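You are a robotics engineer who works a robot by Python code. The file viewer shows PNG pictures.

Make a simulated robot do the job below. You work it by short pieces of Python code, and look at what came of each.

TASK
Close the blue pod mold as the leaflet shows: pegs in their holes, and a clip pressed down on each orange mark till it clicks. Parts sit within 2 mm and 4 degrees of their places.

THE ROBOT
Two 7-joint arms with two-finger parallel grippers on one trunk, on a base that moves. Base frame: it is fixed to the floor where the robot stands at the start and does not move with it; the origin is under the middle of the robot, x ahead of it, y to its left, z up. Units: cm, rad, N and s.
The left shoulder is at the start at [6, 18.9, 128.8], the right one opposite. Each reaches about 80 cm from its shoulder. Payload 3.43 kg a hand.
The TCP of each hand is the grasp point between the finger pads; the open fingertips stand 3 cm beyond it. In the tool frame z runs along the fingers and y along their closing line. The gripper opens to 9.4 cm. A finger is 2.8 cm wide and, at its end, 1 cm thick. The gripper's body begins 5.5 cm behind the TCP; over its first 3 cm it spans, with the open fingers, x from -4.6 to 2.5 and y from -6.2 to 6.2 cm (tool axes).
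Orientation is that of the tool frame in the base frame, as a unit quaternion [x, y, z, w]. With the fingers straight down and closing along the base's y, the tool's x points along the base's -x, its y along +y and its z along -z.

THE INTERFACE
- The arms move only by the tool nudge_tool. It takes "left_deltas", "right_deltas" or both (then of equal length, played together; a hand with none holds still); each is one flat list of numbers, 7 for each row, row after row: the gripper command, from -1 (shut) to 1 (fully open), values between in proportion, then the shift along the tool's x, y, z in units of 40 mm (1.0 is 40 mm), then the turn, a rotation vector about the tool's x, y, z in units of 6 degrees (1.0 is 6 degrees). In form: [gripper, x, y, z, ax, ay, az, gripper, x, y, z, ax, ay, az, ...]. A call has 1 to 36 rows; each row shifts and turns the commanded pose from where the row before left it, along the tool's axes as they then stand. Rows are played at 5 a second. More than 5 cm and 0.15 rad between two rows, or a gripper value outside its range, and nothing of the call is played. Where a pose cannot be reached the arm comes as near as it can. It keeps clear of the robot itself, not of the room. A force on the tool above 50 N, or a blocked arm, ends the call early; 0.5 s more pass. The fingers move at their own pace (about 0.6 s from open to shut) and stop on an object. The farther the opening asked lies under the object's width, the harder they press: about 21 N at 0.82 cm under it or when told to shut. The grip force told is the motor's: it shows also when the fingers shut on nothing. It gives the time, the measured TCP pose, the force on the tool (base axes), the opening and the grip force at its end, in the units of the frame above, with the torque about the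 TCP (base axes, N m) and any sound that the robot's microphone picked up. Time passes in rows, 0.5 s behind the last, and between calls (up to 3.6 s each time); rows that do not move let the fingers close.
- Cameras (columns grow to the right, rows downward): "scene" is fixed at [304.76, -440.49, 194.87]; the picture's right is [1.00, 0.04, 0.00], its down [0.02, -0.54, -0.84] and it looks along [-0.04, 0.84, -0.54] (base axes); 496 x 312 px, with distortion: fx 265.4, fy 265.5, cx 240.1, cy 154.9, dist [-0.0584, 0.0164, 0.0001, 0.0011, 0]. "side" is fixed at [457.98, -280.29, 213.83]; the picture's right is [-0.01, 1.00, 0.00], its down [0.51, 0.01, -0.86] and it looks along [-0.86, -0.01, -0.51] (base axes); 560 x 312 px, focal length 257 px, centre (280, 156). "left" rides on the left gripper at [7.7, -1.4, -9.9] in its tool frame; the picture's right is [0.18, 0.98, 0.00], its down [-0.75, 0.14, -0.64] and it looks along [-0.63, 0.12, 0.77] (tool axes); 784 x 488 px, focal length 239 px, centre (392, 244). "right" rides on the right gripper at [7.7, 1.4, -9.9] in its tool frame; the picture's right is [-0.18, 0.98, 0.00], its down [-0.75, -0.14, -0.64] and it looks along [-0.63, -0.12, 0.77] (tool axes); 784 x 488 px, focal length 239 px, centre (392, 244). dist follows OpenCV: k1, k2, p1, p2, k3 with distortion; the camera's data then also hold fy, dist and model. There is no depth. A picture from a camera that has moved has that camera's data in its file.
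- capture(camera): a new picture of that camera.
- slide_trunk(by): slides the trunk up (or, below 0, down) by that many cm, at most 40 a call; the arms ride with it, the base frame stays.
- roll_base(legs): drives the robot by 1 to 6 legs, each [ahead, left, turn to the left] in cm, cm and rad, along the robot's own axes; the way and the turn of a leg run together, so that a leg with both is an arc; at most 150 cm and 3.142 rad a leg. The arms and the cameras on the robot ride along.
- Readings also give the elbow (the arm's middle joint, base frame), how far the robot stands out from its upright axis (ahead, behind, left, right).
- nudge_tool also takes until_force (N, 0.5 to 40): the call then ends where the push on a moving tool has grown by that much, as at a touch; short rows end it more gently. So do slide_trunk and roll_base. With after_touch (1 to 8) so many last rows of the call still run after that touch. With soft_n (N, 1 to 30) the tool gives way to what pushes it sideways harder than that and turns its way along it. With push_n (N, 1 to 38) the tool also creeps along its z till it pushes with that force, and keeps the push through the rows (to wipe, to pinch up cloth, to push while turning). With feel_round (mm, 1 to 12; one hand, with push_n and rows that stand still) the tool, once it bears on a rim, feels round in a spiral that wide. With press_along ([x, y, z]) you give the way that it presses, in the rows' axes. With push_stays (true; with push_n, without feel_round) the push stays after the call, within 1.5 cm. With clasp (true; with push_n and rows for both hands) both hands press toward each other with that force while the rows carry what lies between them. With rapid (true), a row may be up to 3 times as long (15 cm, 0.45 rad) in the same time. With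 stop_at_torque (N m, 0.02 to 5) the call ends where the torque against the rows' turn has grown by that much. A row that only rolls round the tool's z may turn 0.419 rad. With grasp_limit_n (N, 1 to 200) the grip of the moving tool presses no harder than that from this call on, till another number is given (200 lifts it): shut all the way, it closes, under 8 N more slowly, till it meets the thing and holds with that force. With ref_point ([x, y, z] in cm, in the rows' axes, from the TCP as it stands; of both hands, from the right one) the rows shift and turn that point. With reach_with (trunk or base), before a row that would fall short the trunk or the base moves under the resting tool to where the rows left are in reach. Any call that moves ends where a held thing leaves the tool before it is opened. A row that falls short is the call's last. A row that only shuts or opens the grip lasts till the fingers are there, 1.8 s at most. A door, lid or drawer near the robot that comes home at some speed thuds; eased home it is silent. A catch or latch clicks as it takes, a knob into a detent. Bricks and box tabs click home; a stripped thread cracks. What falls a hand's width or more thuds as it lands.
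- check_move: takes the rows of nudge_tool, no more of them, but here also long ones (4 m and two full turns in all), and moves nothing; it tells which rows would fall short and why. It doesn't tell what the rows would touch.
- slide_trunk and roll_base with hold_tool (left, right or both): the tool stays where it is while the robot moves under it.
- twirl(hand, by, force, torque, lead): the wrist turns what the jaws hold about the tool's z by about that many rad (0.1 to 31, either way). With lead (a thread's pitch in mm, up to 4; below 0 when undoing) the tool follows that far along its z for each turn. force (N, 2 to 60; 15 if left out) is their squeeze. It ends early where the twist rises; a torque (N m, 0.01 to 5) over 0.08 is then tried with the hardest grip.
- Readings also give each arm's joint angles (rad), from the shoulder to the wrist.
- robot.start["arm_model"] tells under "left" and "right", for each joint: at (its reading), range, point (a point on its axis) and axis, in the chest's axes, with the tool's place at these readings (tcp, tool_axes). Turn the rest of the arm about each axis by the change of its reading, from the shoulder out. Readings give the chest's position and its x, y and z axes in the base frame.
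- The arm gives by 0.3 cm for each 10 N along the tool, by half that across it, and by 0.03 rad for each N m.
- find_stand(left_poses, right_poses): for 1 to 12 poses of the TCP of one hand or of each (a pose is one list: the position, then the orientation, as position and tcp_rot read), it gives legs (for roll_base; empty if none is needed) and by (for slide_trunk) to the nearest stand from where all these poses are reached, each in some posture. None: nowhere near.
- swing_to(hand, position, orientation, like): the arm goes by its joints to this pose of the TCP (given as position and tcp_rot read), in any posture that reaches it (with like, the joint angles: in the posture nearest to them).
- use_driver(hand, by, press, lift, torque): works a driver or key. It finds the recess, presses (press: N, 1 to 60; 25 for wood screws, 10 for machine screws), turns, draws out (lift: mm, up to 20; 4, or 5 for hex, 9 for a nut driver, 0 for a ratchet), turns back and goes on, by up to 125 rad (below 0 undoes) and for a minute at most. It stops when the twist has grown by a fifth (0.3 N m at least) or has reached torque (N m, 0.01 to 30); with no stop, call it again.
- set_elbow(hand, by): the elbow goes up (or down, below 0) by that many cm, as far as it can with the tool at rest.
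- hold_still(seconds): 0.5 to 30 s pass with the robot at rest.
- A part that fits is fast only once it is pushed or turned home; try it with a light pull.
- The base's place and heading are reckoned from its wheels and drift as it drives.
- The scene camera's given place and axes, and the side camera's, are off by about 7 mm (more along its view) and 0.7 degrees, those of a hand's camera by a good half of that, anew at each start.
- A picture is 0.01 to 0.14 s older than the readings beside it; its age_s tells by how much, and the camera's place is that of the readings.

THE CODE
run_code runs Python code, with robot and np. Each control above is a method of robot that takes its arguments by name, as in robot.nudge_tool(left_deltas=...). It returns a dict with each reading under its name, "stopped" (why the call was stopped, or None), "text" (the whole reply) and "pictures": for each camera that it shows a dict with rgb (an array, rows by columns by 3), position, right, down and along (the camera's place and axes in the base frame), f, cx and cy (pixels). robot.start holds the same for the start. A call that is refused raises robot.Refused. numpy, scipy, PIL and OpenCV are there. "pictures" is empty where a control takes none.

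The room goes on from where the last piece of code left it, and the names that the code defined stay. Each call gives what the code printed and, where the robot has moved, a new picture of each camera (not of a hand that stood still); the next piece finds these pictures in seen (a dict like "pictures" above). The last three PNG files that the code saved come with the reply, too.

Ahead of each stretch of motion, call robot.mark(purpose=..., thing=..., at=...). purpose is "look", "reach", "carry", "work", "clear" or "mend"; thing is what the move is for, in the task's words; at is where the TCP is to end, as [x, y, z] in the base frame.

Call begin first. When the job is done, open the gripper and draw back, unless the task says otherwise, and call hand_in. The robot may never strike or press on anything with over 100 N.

Request:
begin()

```text
The code runs in /workdir/runs/start0.
clock: 0.0
left_position: [39.33, 12.91, 114.16]
left_tcp_rot: [0.0, 1.0, 0.0, -0.001]
left_wrist_force: [-0.7, 0.1, 0.5]
left_wrist_torque: [0.0, -0.02, -0.03]
left_opening: 9.43
left_gripper_force: 0.1
left_joint angles: [-0.18, 0.262, 0.33, 1.962, 0.0, 0.588, 0.18]
left_elbow: [21.58, 16.23, 155.34]
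right_position: [32.48, -13.23, 109.04]
right_tcp_rot: [0.001, 1.0, 0.001, -0.001]
right_wrist_force: [0.1, 0.4, -0.9]
right_wrist_torque: [0.0, -0.01, 0.04]
right_opening: 9.4
right_gripper_force: 0.1
right_joint angles: [-0.211, 0.291, 0.325, 2.265, 0.0, 0.258, 0.211]
right_elbow: [22.09, -15.34, 154.87]
trunk travel left (down, up): [-86.0, 13.0]
robot x, y, heading: [0.38, 0.04, -0.002]
stands out: [44.2, 23.0, 26.5, 26.7]
chest position: [0.22, -0.1, 128.73]
chest axes: [[1.0, 0.0, -0.0013], [0.0, 1.0, 0.0], [0.0013, 0.0, 1.0]]
at 0 s; pictures: scene, right, left, side
```

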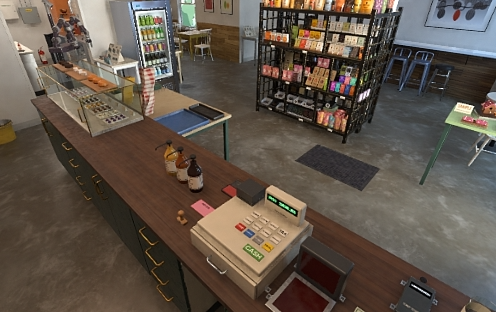

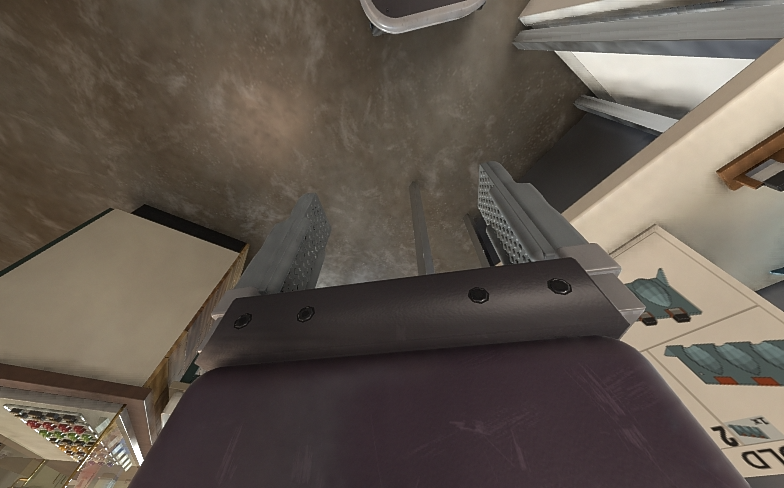

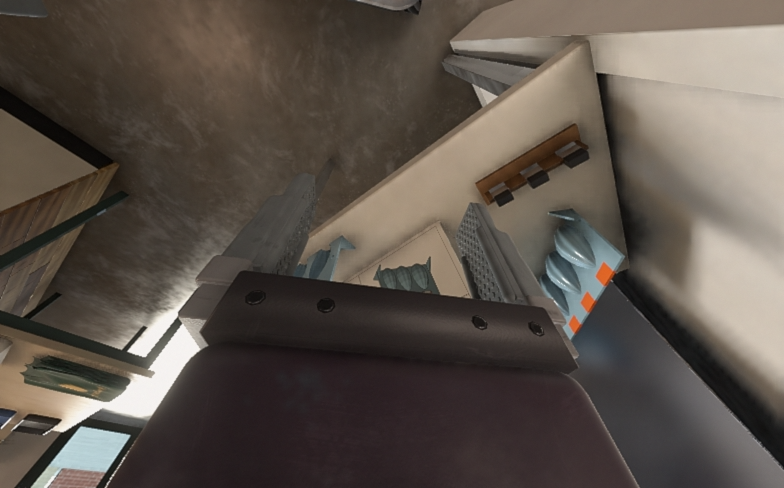

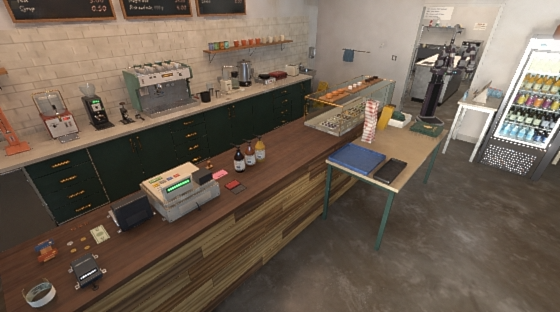

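```python
from PIL import Image
import cv2
s=robot.start
print(s.keys())
for k,p in s['pictures'].items():
    print(k,{a:(b if a!='rgb' else b.shape) for a,b in p.items()})
print(s['arm_model'])
def save(name,img,box=None,k=3,rot=False):
    im=Image.fromarray(img)
    if box: im=im.crop(box)
    im=im.resize((int(im.width*k),int(im.height*k)),Image.BICUBIC)
    if rot: im=im.rotate(180)
    im.save(name)
save('a.png',s['pictures']['left']['rgb'],(280,20,680,360),3)
save('b.png',s['pictures']['side']['rgb'],(400,20,560,180),6)
save('c.png',s['pictures']['scene']['rgb'],(20,0,190,130),6)
```

```text
dict_keys(['stopped', 'text', 'clock', 'left_position', 'left_tcp_rot', 'left_wrist_force', 'left_wrist_torque', 'left_opening', 'left_gripper_force', 'left_joint angles', 'left_elbow', 'right_position', 'right_tcp_rot', 'right_wrist_force', 'right_wrist_torque', 'right_opening', 'right_gripper_force', 'right_joint angles', 'right_elbow', 'trunk travel left (down, up)', 'robot x, y, heading', 'stands out', 'chest position', 'chest axes', 'pictures', 'arm_model'])
scene {'position': array([ 304.76, -440.49,  194.87]), 'right': array([0.9991, 0.0435, 0.    ]), 'down': array([ 0.0234, -0.5361, -0.8439]), 'along': array([-0.0367,  0.8431, -0.5366]), 'f': 265.4, 'cx': 240.1, 'cy': 154.9, 'fy': 265.5, 'dist': array([-0.0584,  0.0164,  0.0001,  0.0011,  0.    ]), 'model': 'radial', 'age_s': 0.084, 'rgb': (312, 496, 3)}
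right {'position': array([ 24.8 , -11.81, 118.87]), 'right': array([ 0.1833,  0.983 , -0.0013]), 'down': array([ 0.7536, -0.1396,  0.6424]), 'along': array([ 0.6313, -0.1187, -0.7664]), 'f': 238.6, 'cx': 392.0, 'cy': 244.0, 'age_s': 0.026, 'rgb': (488, 784, 3)}
left {'position': array([ 31.68,  11.4 , 124.09]), 'right': array([-1.850e-01,  9.827e-01,  3.000e-04]), 'down': array([0.7536, 0.1415, 0.6419]), 'along': array([ 0.6308,  0.1189, -0.7668]), 'f': 238.6, 'cx': 392.0, 'cy': 244.0, 'age_s': 0.043, 'rgb': (488, 784, 3)}
side {'position': array([ 457.98, -280.29,  213.83]), 'right': array([-0.0119,  0.9999,  0.    ]), 'down': array([ 0.5075,  0.006 , -0.8616]), 'along': array([-0.8615, -0.0103, -0.5076]), 'f': 257.3, 'cx': 280.0, 'cy': 156.0, 'age_s': 0.11, 'rgb': (312, 560, 3)}
{'left': {'at': [-0.17907, 0.26197, 0.32969, 1.96192, 0.0, 0.58765, 0.17907], 'range': [[-2.25147, 2.25147], [-0.31416, 2.70526], [-0.45379, 1.65806], [0.03491, 2.56563], [-2.86234, 2.86234], [-2.00713, 0.95993], [-3.00197, 3.00197]], 'point': [[5.85, 18.88, -9.95], [5.83, 18.88, 0.05], [9.86, 18.15, 15.39], [21.39, 16.06, 26.64], [28.96, 14.69, 21.38], [39.02, 12.87, 6.09], [39.03, 12.87, -0.91]], 'axis': [[-0.0013, 0.0, 1.0], [0.1781, 0.984, 0.0002], [0.1781, 0.984, 0.0002], [0.1781, 0.984, 0.0002], [-0.5469, 0.0988, 0.8314], [0.1782, 0.984, 0.0003], [-0.0016, 0.0, 1.0]], 'slides': [False, False, False, False, False, False, False], 'tcp': [39.06, 12.87, -14.41], 'tool_axes': [[-1.0, 0.0, -0.0016], [0.0, 1.0, 0.0], [0.0016, 0.0, -1.0]]}, 'right': {'at': [-0.21101, 0.29217, 0.32515, 2.26561, -0.00052, 0.25813, 0.21136], 'range': [[-2.25147, 2.25147], [-0.31416, 2.70526], [-0.45379, 1.65806], [0.03491, 2.56563], [-2.86234, 2.86234], [-2.00713, 0.95993], [-3.00197, 3.00197]], 'point': [[5.85, -18.88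, -9.95], [5.83, -18.88, 0.05], [10.29, -17.93, 15.26], [22.03, -15.41, 26.21], [27.48, -14.24, 18.73], [32.1, -13.26, 0.96], [32.11, -13.26, -6.04]], 'axis': [[0.0013, 0.0, -1.0], [-0.2095, 0.9778, -0.0003], [-0.2095, 0.9778, -0.0003], [-0.2095, 0.9778, -0.0003], [0.2512, 0.0536, -0.9665], [-0.21, 0.9777, -0.0004], [0.0016, 0.0, -1.0]], 'slides': [False, False, False, False, False, False, False], 'tcp': [32.13, -13.26, -19.54], 'tool_axes': [[-1.0, -0.0001, -0.0016], [-0.0001, 1.0, 0.0], [0.0016, 0.0, -1.0]]}}
at 0 s; pictures: a.png, b.png, c.png
```

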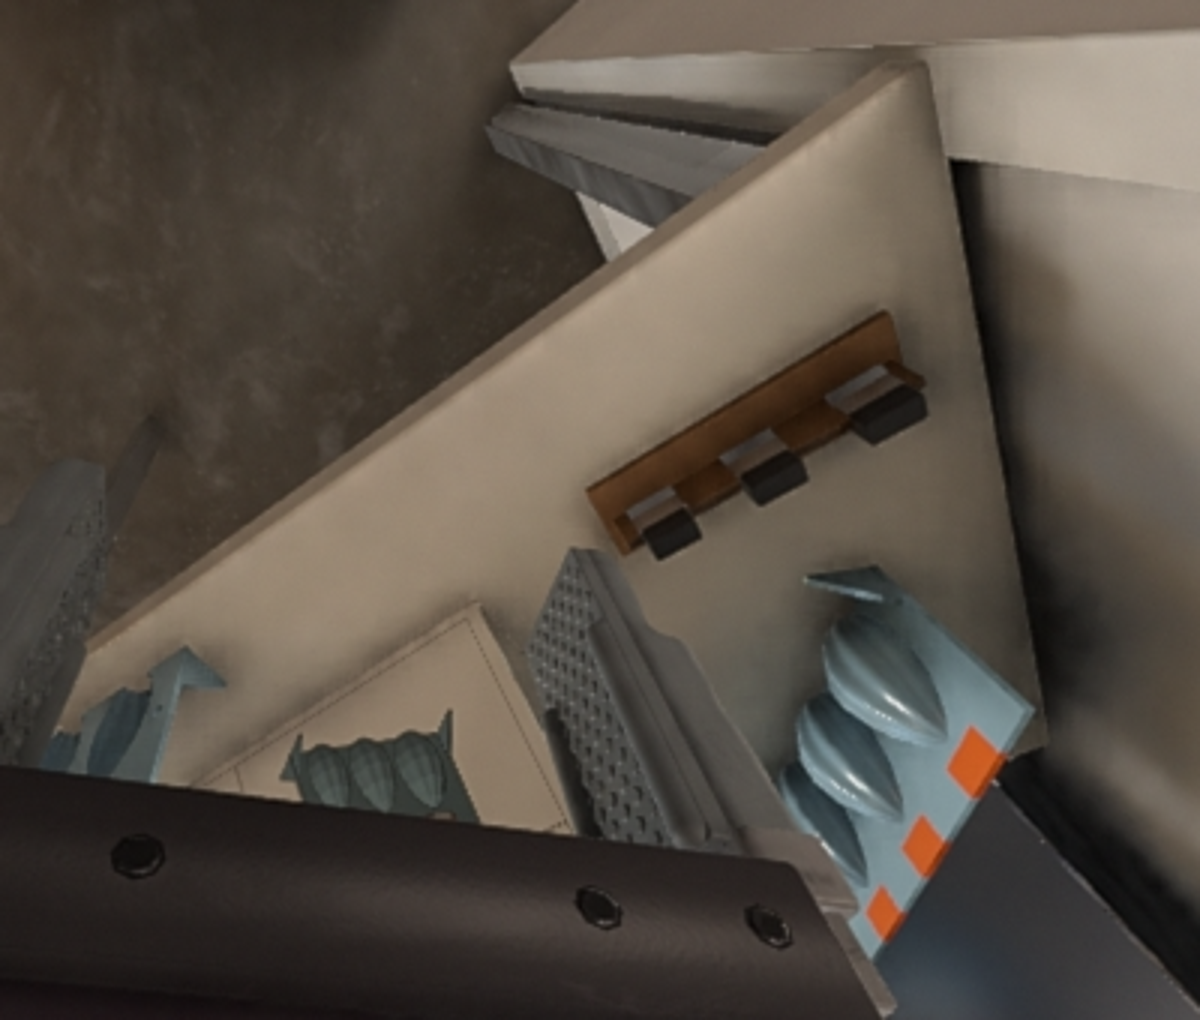

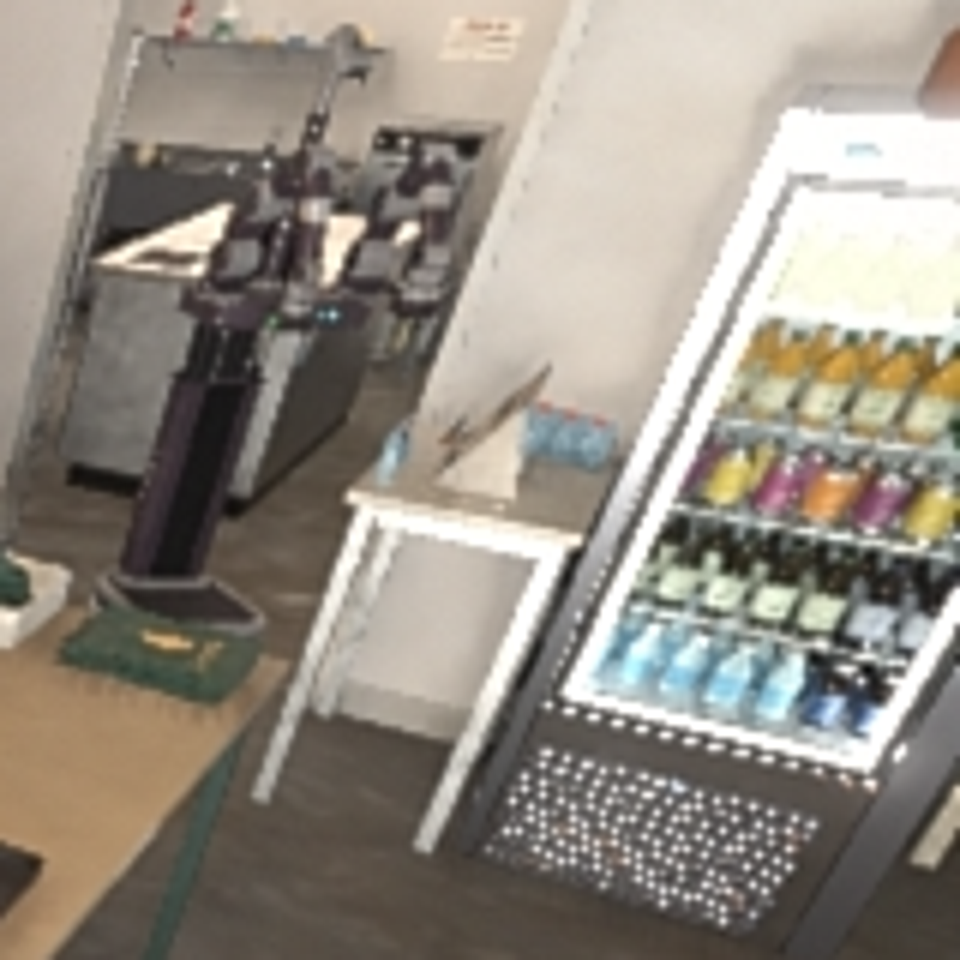

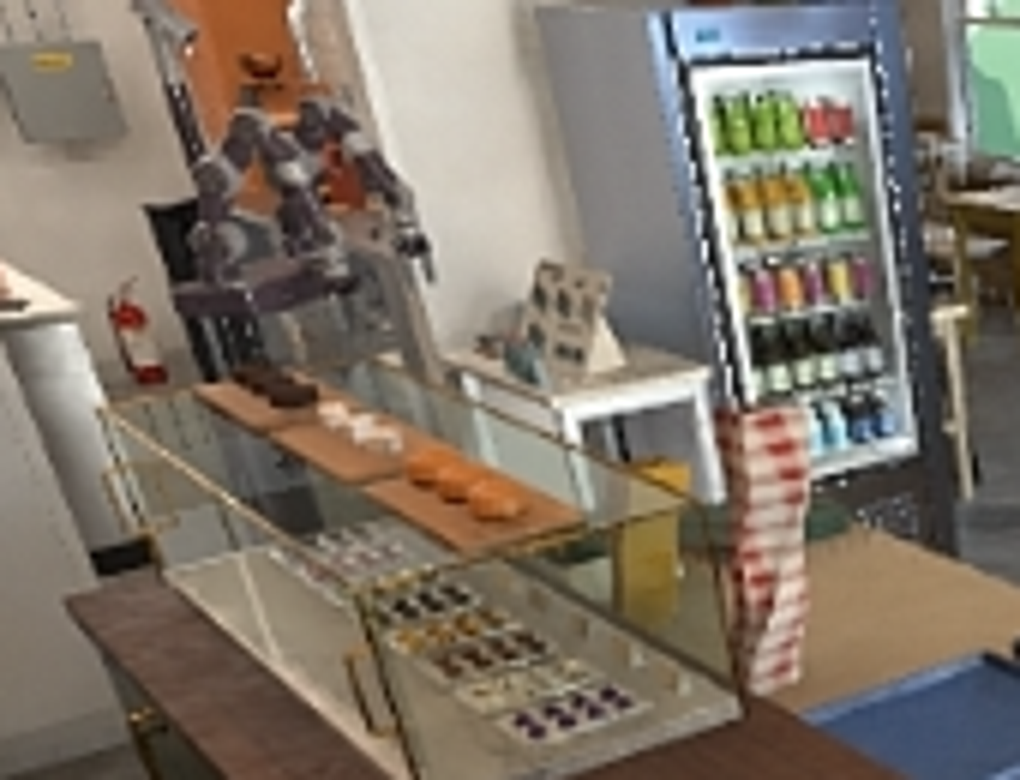

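```python
P0=s['pictures']
save('a.png',P0['left']['rgb'],None,2)
save('b.png',P0['right']['rgb'],None,2)
save('c.png',P0['right']['rgb'],(584,120,784,488),4,rot=True)
```

```text
at 0 s; pictures: a.png, b.png, c.png
```

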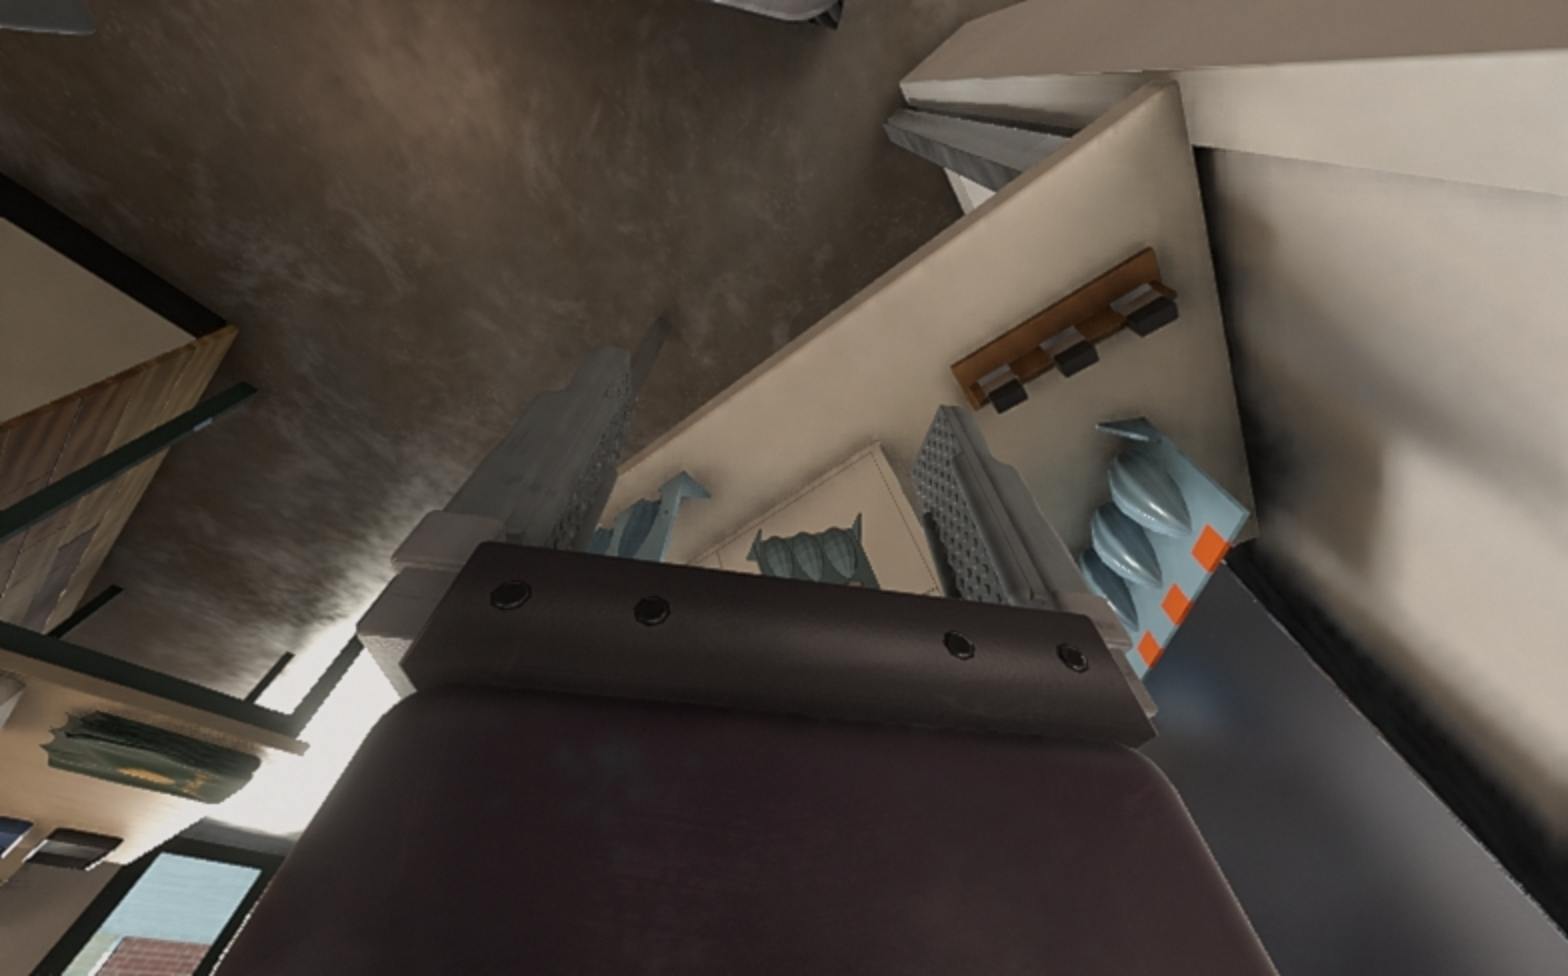

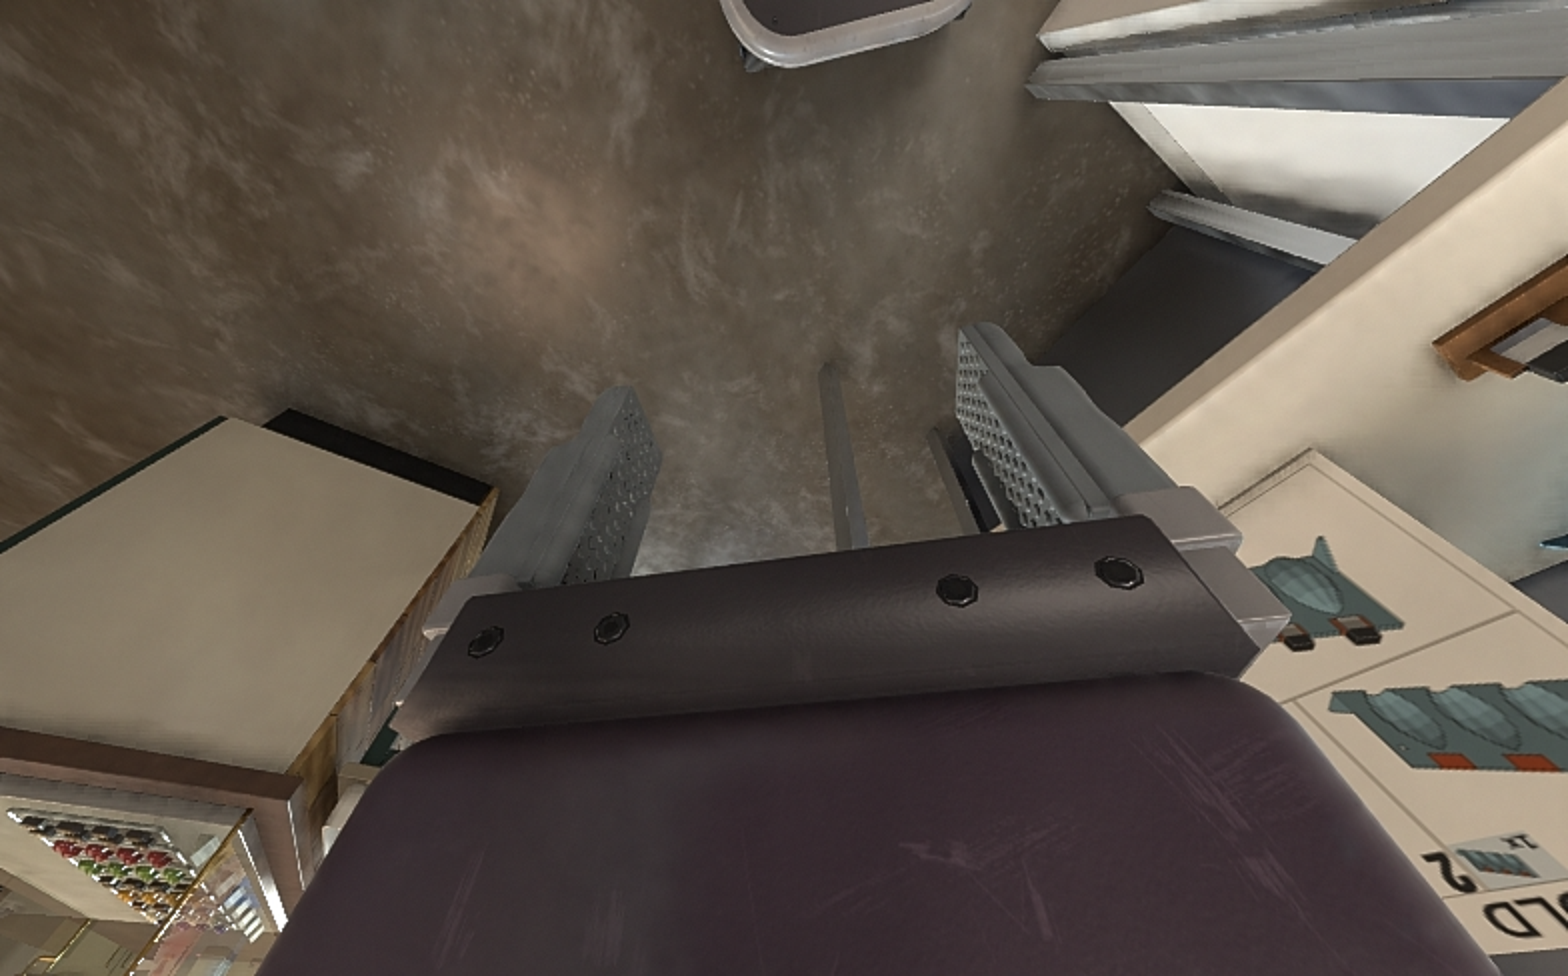

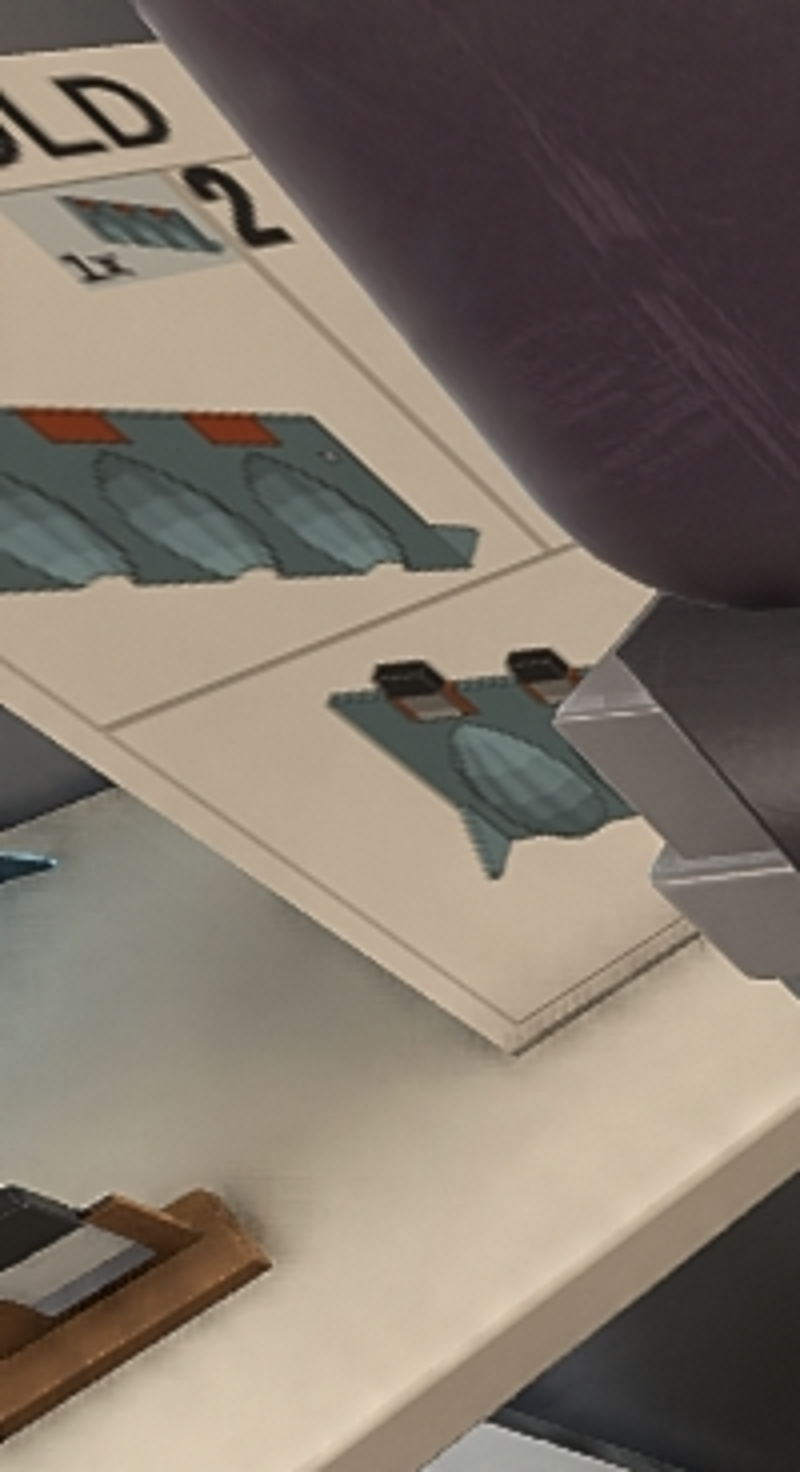

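```python
from scipy.spatial.transform import Rotation as R
np.set_printoptions(precision=2,suppress=True)
def ray(p,u,v):
    if 'dist' in p:
        K=np.array([[p['f'],0,p['cx']],[0,p['fy'],p['cy']],[0,0,1]])
        x,y=cv2.undistortPoints(np.array([[[u,v]]],float),K,p['dist'])[0,0]
    else: x,y=(u-p['cx'])/p['f'],(v-p['cy'])/p['f']
    d=p['along']+x*p['right']+y*p['down']
    return np.array(p['position']),d/np.linalg.norm(d)
def tri(obs):
    A=np.zeros((3,3));b=np.zeros(3);rs=[ray(*o) for o in obs]
    for o,d in rs:
        M=np.eye(3)-np.outer(d,d);A+=M;b+=M@o
    X=np.linalg.solve(A,b)
    return X,[round(float(np.linalg.norm(np.cross(X-o,d))),2) for o,d in rs]
def onz(p,u,v,z):
    o,d=ray(p,u,v);return o+d*(z-o[2])/d[2]
def proj(p,X):
    d=np.array(X,float)-p['position'];z=d@p['along']
    return np.stack([p['cx']+p['f']*(d@p['right'])/z,p['cy']+p['f']*(d@p['down'])/z],-1)
L,Rr=P0['left'],P0['right']
print('leaflet',tri([(L,438,220),(Rr,655.5,224.5)]))
print('rack',tri([(L,475.5,183.5),(Rr,717,171.5)]))
print('leg',tri([(L,442,62),(Rr,514,44)]))
print('wall',tri([(L,450,42),(Rr,519,19)]))
print('leg2',tri([(L,331,158),(Rr,414,182)]))
Sd,Sc=P0['side'],P0['scene']
print('table corner',tri([(Sd,400+348/6,20+495/6),(Sc,20+566/6,400/6)]))
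print('table corner2',tri([(Sd,400+585/6,20+537/6),(Sc,20+708/6,368/6)]))
print('leaflet top',tri([(Sd,400+550/6,20+368/6),(Sc,20+612/6,275/6)]))
```

```text
leaflet (array([53.28, 23.87, 89.  ]), [0.29, 0.29])
rack (array([45.59, 27.71, 88.72]), [0.35, 0.35])
leg (array([33.16, 32.14,  4.2 ]), [0.17, 0.17])
wall (array([26.59, 33.54,  2.56]), [0.26, 0.26])
leg2 (array([ 80.9 , -10.8 ,   3.17]), [0.02, 0.02])
table corner (array([ 83.31, -19.04,  88.69]), [1.0, 1.0])
table corner2 (array([105.98,  24.27,  86.62]), [1.31, 1.31])
leaflet top (array([ 86.52,  15.43, 117.68]), [2.16, 2.16])
at 0 s; pictures: none, as the robot has not moved
```

```python
Z=88
for n,(u,v) in dict(tc_nearleft=(1176,82),edge1=(900,280),edge2=(620,476),farleft=(1256,536),rack1=(951,367),rack2=(1152,249),rack3=(975,410),leaf=(876,440),leafb=(690,562),A_foot=(1097,427),A_base=(1143,419),B_foot=(711,494),B_base=(684,471)).items():
    print(n,onz(L,u/2,v/2,Z))
for z in (98,100,102):
    print(z,onz(L,1249/2,514/2,z),onz(L,1144/2,679/2,z))
def ortho(p,z,x0,x1,y0,y1,k=10):
    xs=np.arange(x1,x0,-1/k);ys=np.arange(y1,y0,-1/k)
    X,Y=np.meshgrid(xs,ys,indexing='ij')
    uv=proj(p,np.stack([X,Y,np.full_like(X,z)],-1)).astype(np.float32)
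    return cv2.remap(p['rgb'],uv[...,0]-.5,uv[...,1]-.5,cv2.INTER_CUBIC)
Image.fromarray(ortho(L,88,10,120,-30,80,8)).save('a.png')
Image.fromarray(np.hstack([ortho(L,0,-20,200,-130,90,3),ortho(Rr,0,-20,200,-130,90,3)])).save('b.png')
```

```text
tc_nearleft [27.22 33.55 88.  ]
edge1 [40.56 21.61 88.  ]
edge2 [62.81  1.15 88.  ]
farleft [58.6  68.22 88.  ]
rack1 [46.24 27.98 88.  ]
rack2 [35.35 38.13 88.  ]
rack3 [49.63 31.65 88.  ]
leaf [54.23 24.17 88.  ]
leafb [74.09  8.55 88.  ]
A_foot [49.25 43.1  88.  ]
A_base [47.75 46.58 88.  ]
B_foot [63.48  9.99 88.  ]
B_base [61.05  7.19 88.  ]
98 [49.21 50.07 98.  ] [72.27 58.34 98.  ]
100 [ 47.87  47.1  100.  ] [ 69.16  54.74 100.  ]
102 [ 46.52  44.14 102.  ] [ 66.05  51.14 102.  ]
at 0 s; pictures: a.png, b.png
```

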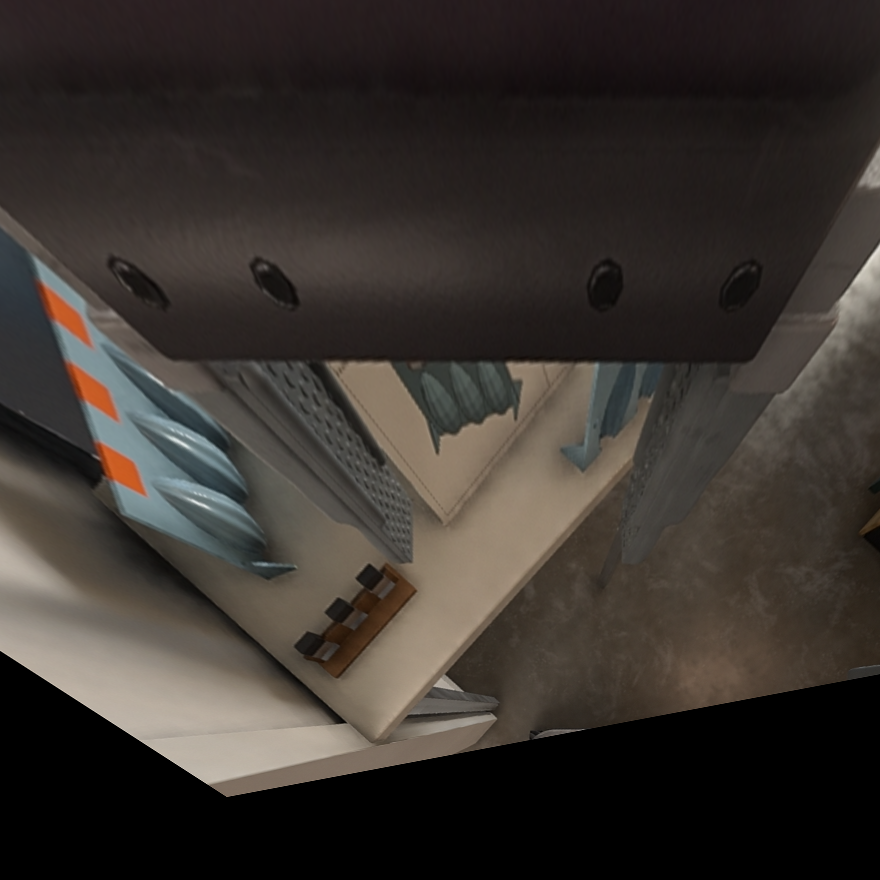

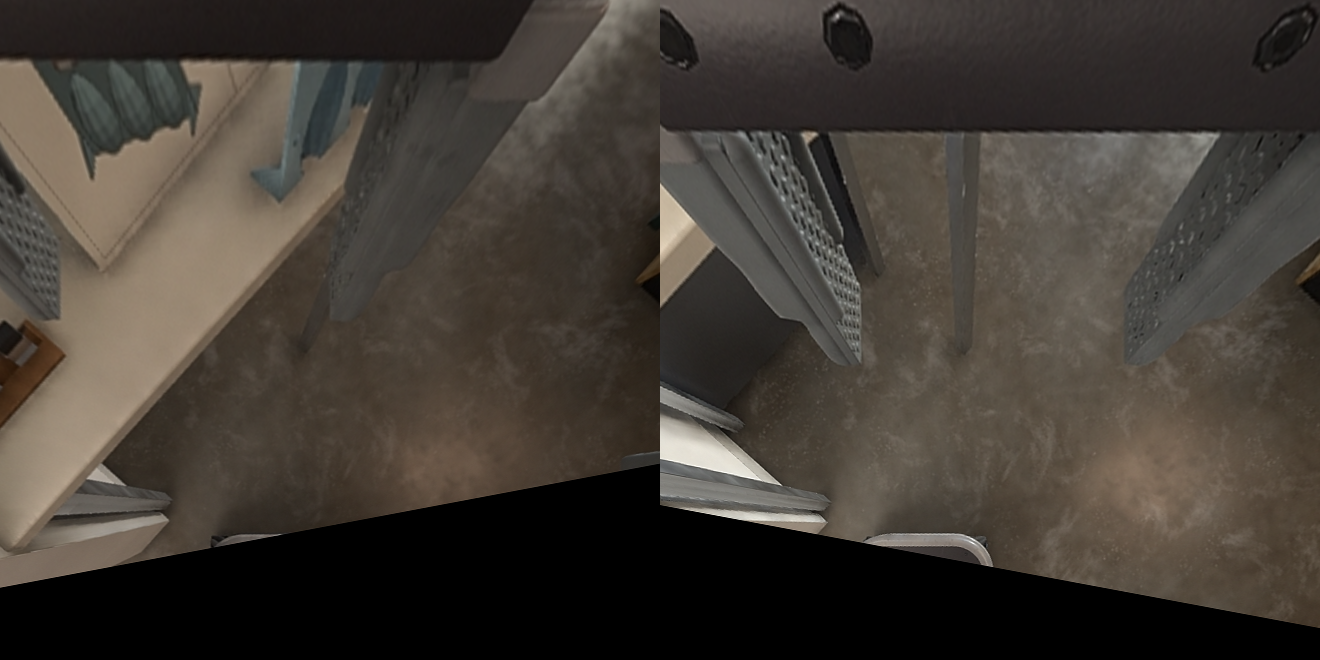

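```python
from scipy.optimize import least_squares
AM=s['arm_model']
def fk(hand,q,full=False):
    m=AM[hand];T=np.eye(4);pts=[]
    for i in range(7):
        a=np.array(m['axis'][i]);a=a/np.linalg.norm(a);p=np.array(m['point'][i])
        pts.append(T[:3,:3]@p+T[:3,3])
        Rm=R.from_rotvec(a*(q[i]-m['at'][i])).as_matrix()
        Ti=np.eye(4);Ti[:3,:3]=Rm;Ti[:3,3]=p-Rm@p
        T=T@Ti
    pos=T[:3,:3]@np.array(m['tcp'])+T[:3,3];Rt=T[:3,:3]@np.array(m['tool_axes']).T
    return (pos,Rt,np.array(pts)) if full else (pos,Rt)
def ik(hand,pos,Rt,chest,head,q0=None):
    Rc=R.from_euler('z',head).as_matrix();p=Rc.T@(np.array(pos)-chest);Rl=Rc.T@Rt
    m=AM[hand];lo,hi=np.array(m['range']).T;q0=np.array(m['at'] if q0 is None else q0)
    def f(q):
        a,b=fk(hand,q);return np.r_[a-p,30*R.from_matrix(b@Rl.T).as_rotvec(),0.02*(q-q0)]
    r=least_squares(f,np.clip(q0,lo+.03,hi-.03),bounds=(lo+.02,hi-.02));return r.x,np.linalg.norm(r.fun[:6])
def Rdown(yaw_deg,pitch=0,roll=0):
    # yaw 0: tool x = -base x ; pitch>0: fingers swing toward tool -x (forward)
    return R.from_euler('z',yaw_deg,degrees=True).as_matrix()@np.diag([-1.,1,-1])@R.from_euler('y',-pitch,degrees=True).as_matrix()@R.from_euler('x',roll,degrees=True).as_matrix()
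print(Rdown(0,30))
C=np.array([27.2,33.5]);th=np.radians(47.3);U=np.array([np.sin(th),-np.cos(th)]);W=np.array([np.cos(th),np.sin(th)])
def tb(u,w,z): return np.r_[C+u*U+w*W,z]
def bt(X): X=np.array(X);return np.array([(X[:2]-C)@U,(X[:2]-C)@W,X[2]])
for su,sw in [(38,-27),(36,-28),(34,-30),(40,-28)]:
    ch=tb(su,sw,128.7);print(su,sw,ch)
    for n,h,p,Rt in [('A','left',tb(11.3,33.7,99),Rdown(19.7)),('Aup','left',tb(11.3,33.7,107),Rdown(19.7)),('B','left',tb(54,3,99),Rdown(-42.7)),('Bc','left',tb(61,3,102),Rdown(137.3)),('clip','left',tb(5,11,93),Rdown(137.3)),('rB','right',tb(60,4,100),Rdown(137.3))]:
        q,e=ik(h,p,Rt,ch,th);print('  ',n,q,round(e,2))
```

```text
[[-0.87  0.    0.5 ]
 [ 0.    1.    0.  ]
 [-0.5   0.   -0.87]]
38 -27 [ 36.82 -12.11 128.7 ]
   A [ 0.14  1.33  0.01  0.87 -0.    0.93 -0.62] 0.0
   Aup [ 0.14  1.22 -0.22  1.17 -0.    0.94 -0.62] 0.95
   B [-0.97  0.83  0.34  1.53  0.    0.44 -0.61] 0.0
   Bc [-1.05  0.94  0.2   1.32  0.    0.68  2.62] 0.0
   clip [ 0.41  0.82  0.52  1.66 -0.    0.14  1.16] 0.0
   rB [ 0.12  0.4   0.7   2.05 -0.95  0.   -0.74] 0.0
36 -28 [ 34.67 -11.49 128.7 ]
   A [ 0.1   1.46 -0.21  0.96 -0.    0.94 -0.59] 0.25
   Aup [ 0.1   1.23 -0.22  1.15 -0.    0.94 -0.59] 1.38
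   B [-0.97  0.9   0.29  1.44  0.    0.51 -0.6 ] 0.0
   Bc [-1.05  1.03  0.15  1.21  0.    0.75  2.62] 0.0
   clip [ 0.35  0.83  0.51  1.65 -0.    0.15  1.22] 0.0
   rB [ 0.19  0.51  0.54  2.09 -0.99  0.   -0.78] 0.0
34 -30 [ 31.84 -11.6  128.7 ]
   A [ 0.07  1.48 -0.22  0.9   0.    0.94 -0.55] 1.42
   Aup [ 0.07  1.26 -0.22  1.09  0.    0.94 -0.55] 2.43
   B [-0.96  0.98  0.23  1.33  0.    0.6  -0.61] 0.0
   Bc [-1.04  1.14  0.08  1.06  0.    0.86  2.61] 0.0
   clip [ 0.28  0.86  0.48  1.62 -0.    0.18  1.29] 0.0
   rB [ 0.25  0.78  0.1   2.27 -1.01  0.   -0.8 ] 0.0
40 -28 [ 37.61 -14.2  128.7 ]
   A [ 0.17  1.46 -0.22  0.94 -0.    0.94 -0.66] 0.6
   Aup [ 0.17  1.24 -0.22  1.13 -0.    0.94 -0.66] 1.7
   B [-0.92  0.8   0.36  1.56  0.    0.41 -0.66] 0.0
   Bc [-1.01  0.9   0.23  1.37  0.    0.64  2.58] 0.0
   clip [ 0.45  0.86  0.48  1.61 -0.    0.19  1.12] 0.0
   rB [ 0.04  0.47  0.6   2.07 -0.91  0.   -0.7 ] 0.0
at 0 s; pictures: none, as the robot has not moved
```

```python
goal=tb(36,-25.5,0)[:2]
d=goal-np.array([0.38,0.04]);t=th+0.002
leg=R.from_euler('z',-t/2+0.002).as_matrix()[:2,:2]@d/(np.sin(t/2)/(t/2))
print(goal,leg)
robot.mark(purpose="reach",thing="blue pod mold",at=list(tb(36-12.9,-25.5+39,114.2)))
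r=robot.roll_base(legs=[[float(leg[0]),float(leg[1]),float(t)]])
print(r['text'])
```

```text
[36.36 -9.65] [ 29.94 -23.96]
clock: 2.4
left_position: [54.08, 27.98, 114.09]
left_tcp_rot: [-0.396, 0.918, -0.001, -0.001]
left_wrist_force: [0.3, -0.2, -0.1]
left_wrist_torque: [0.01, 0.04, -0.02]
left_opening: 9.43
left_gripper_force: 0.1
left_joint angles: [-0.18, 0.257, 0.33, 1.969, 0.0, 0.586, 0.178]
left_elbow: [39.25, 17.14, 155.75]
right_position: [68.45, 5.05, 109.04]
right_tcp_rot: [-0.396, 0.918, 0.0, -0.002]
right_wrist_force: [0.3, -0.2, -0.4]
right_wrist_torque: [0.01, 0.01, 0.03]
right_opening: 9.4
right_gripper_force: 0.0
right_joint angles: [-0.213, 0.286, 0.325, 2.271, -0.002, 0.258, 0.215]
right_elbow: [62.61, -3.84, 154.96]
trunk travel left (down, up): [-86.0, 13.0]
robot x, y, heading: [36.24, -9.44, 0.808]
stands out: [44.3, 23.2, 26.4, 26.8]
chest position: [36.71, -9.16, 128.68]
chest axes: [[0.6872, 0.7265, -0.0039], [-0.7265, 0.6872, 0.0012], [0.0036, 0.002, 1.0]]
at 2 s; pictures: scene, right, left, side
```

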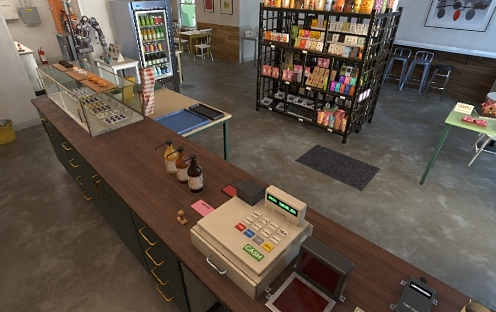

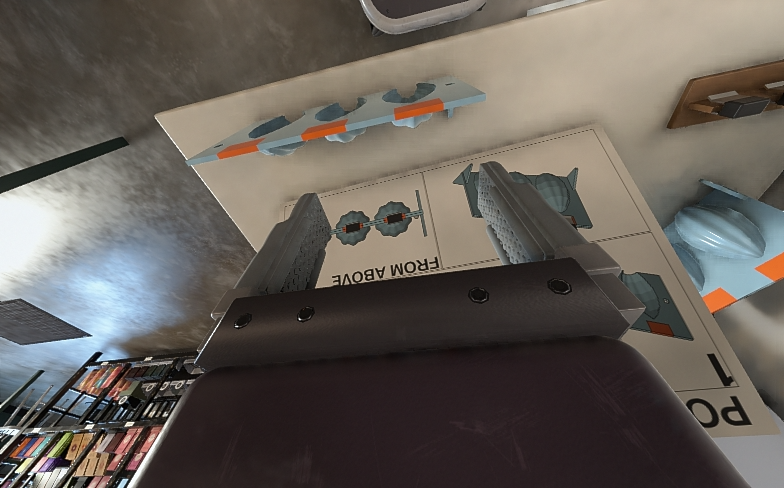

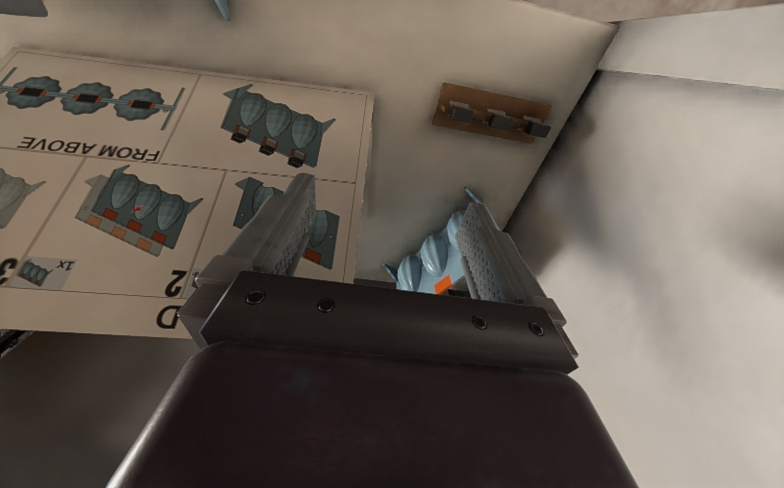

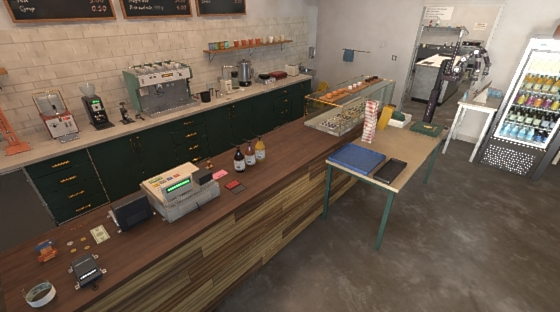

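```python
def cap(cam,n=4):
    ps=[robot.capture(camera=cam)['pictures'][cam] for _ in range(n)]
    p=dict(ps[-1]);p['rgb']=np.mean([q['rgb'].astype(float) for q in ps],0).round().astype(np.uint8);return p
P1={'left':cap('left'),'right':cap('right')}
save('a.png',P1['left']['rgb'],(0,30,400,350),4,rot=True)
save('b.png',P1['right']['rgb'],(150,50,510,200),4.5)
save('c.png',P1['right']['rgb'],(420,40,784,450),3.5,rot=True)
```

```text
at 2 s; pictures: a.png, b.png, c.png
```

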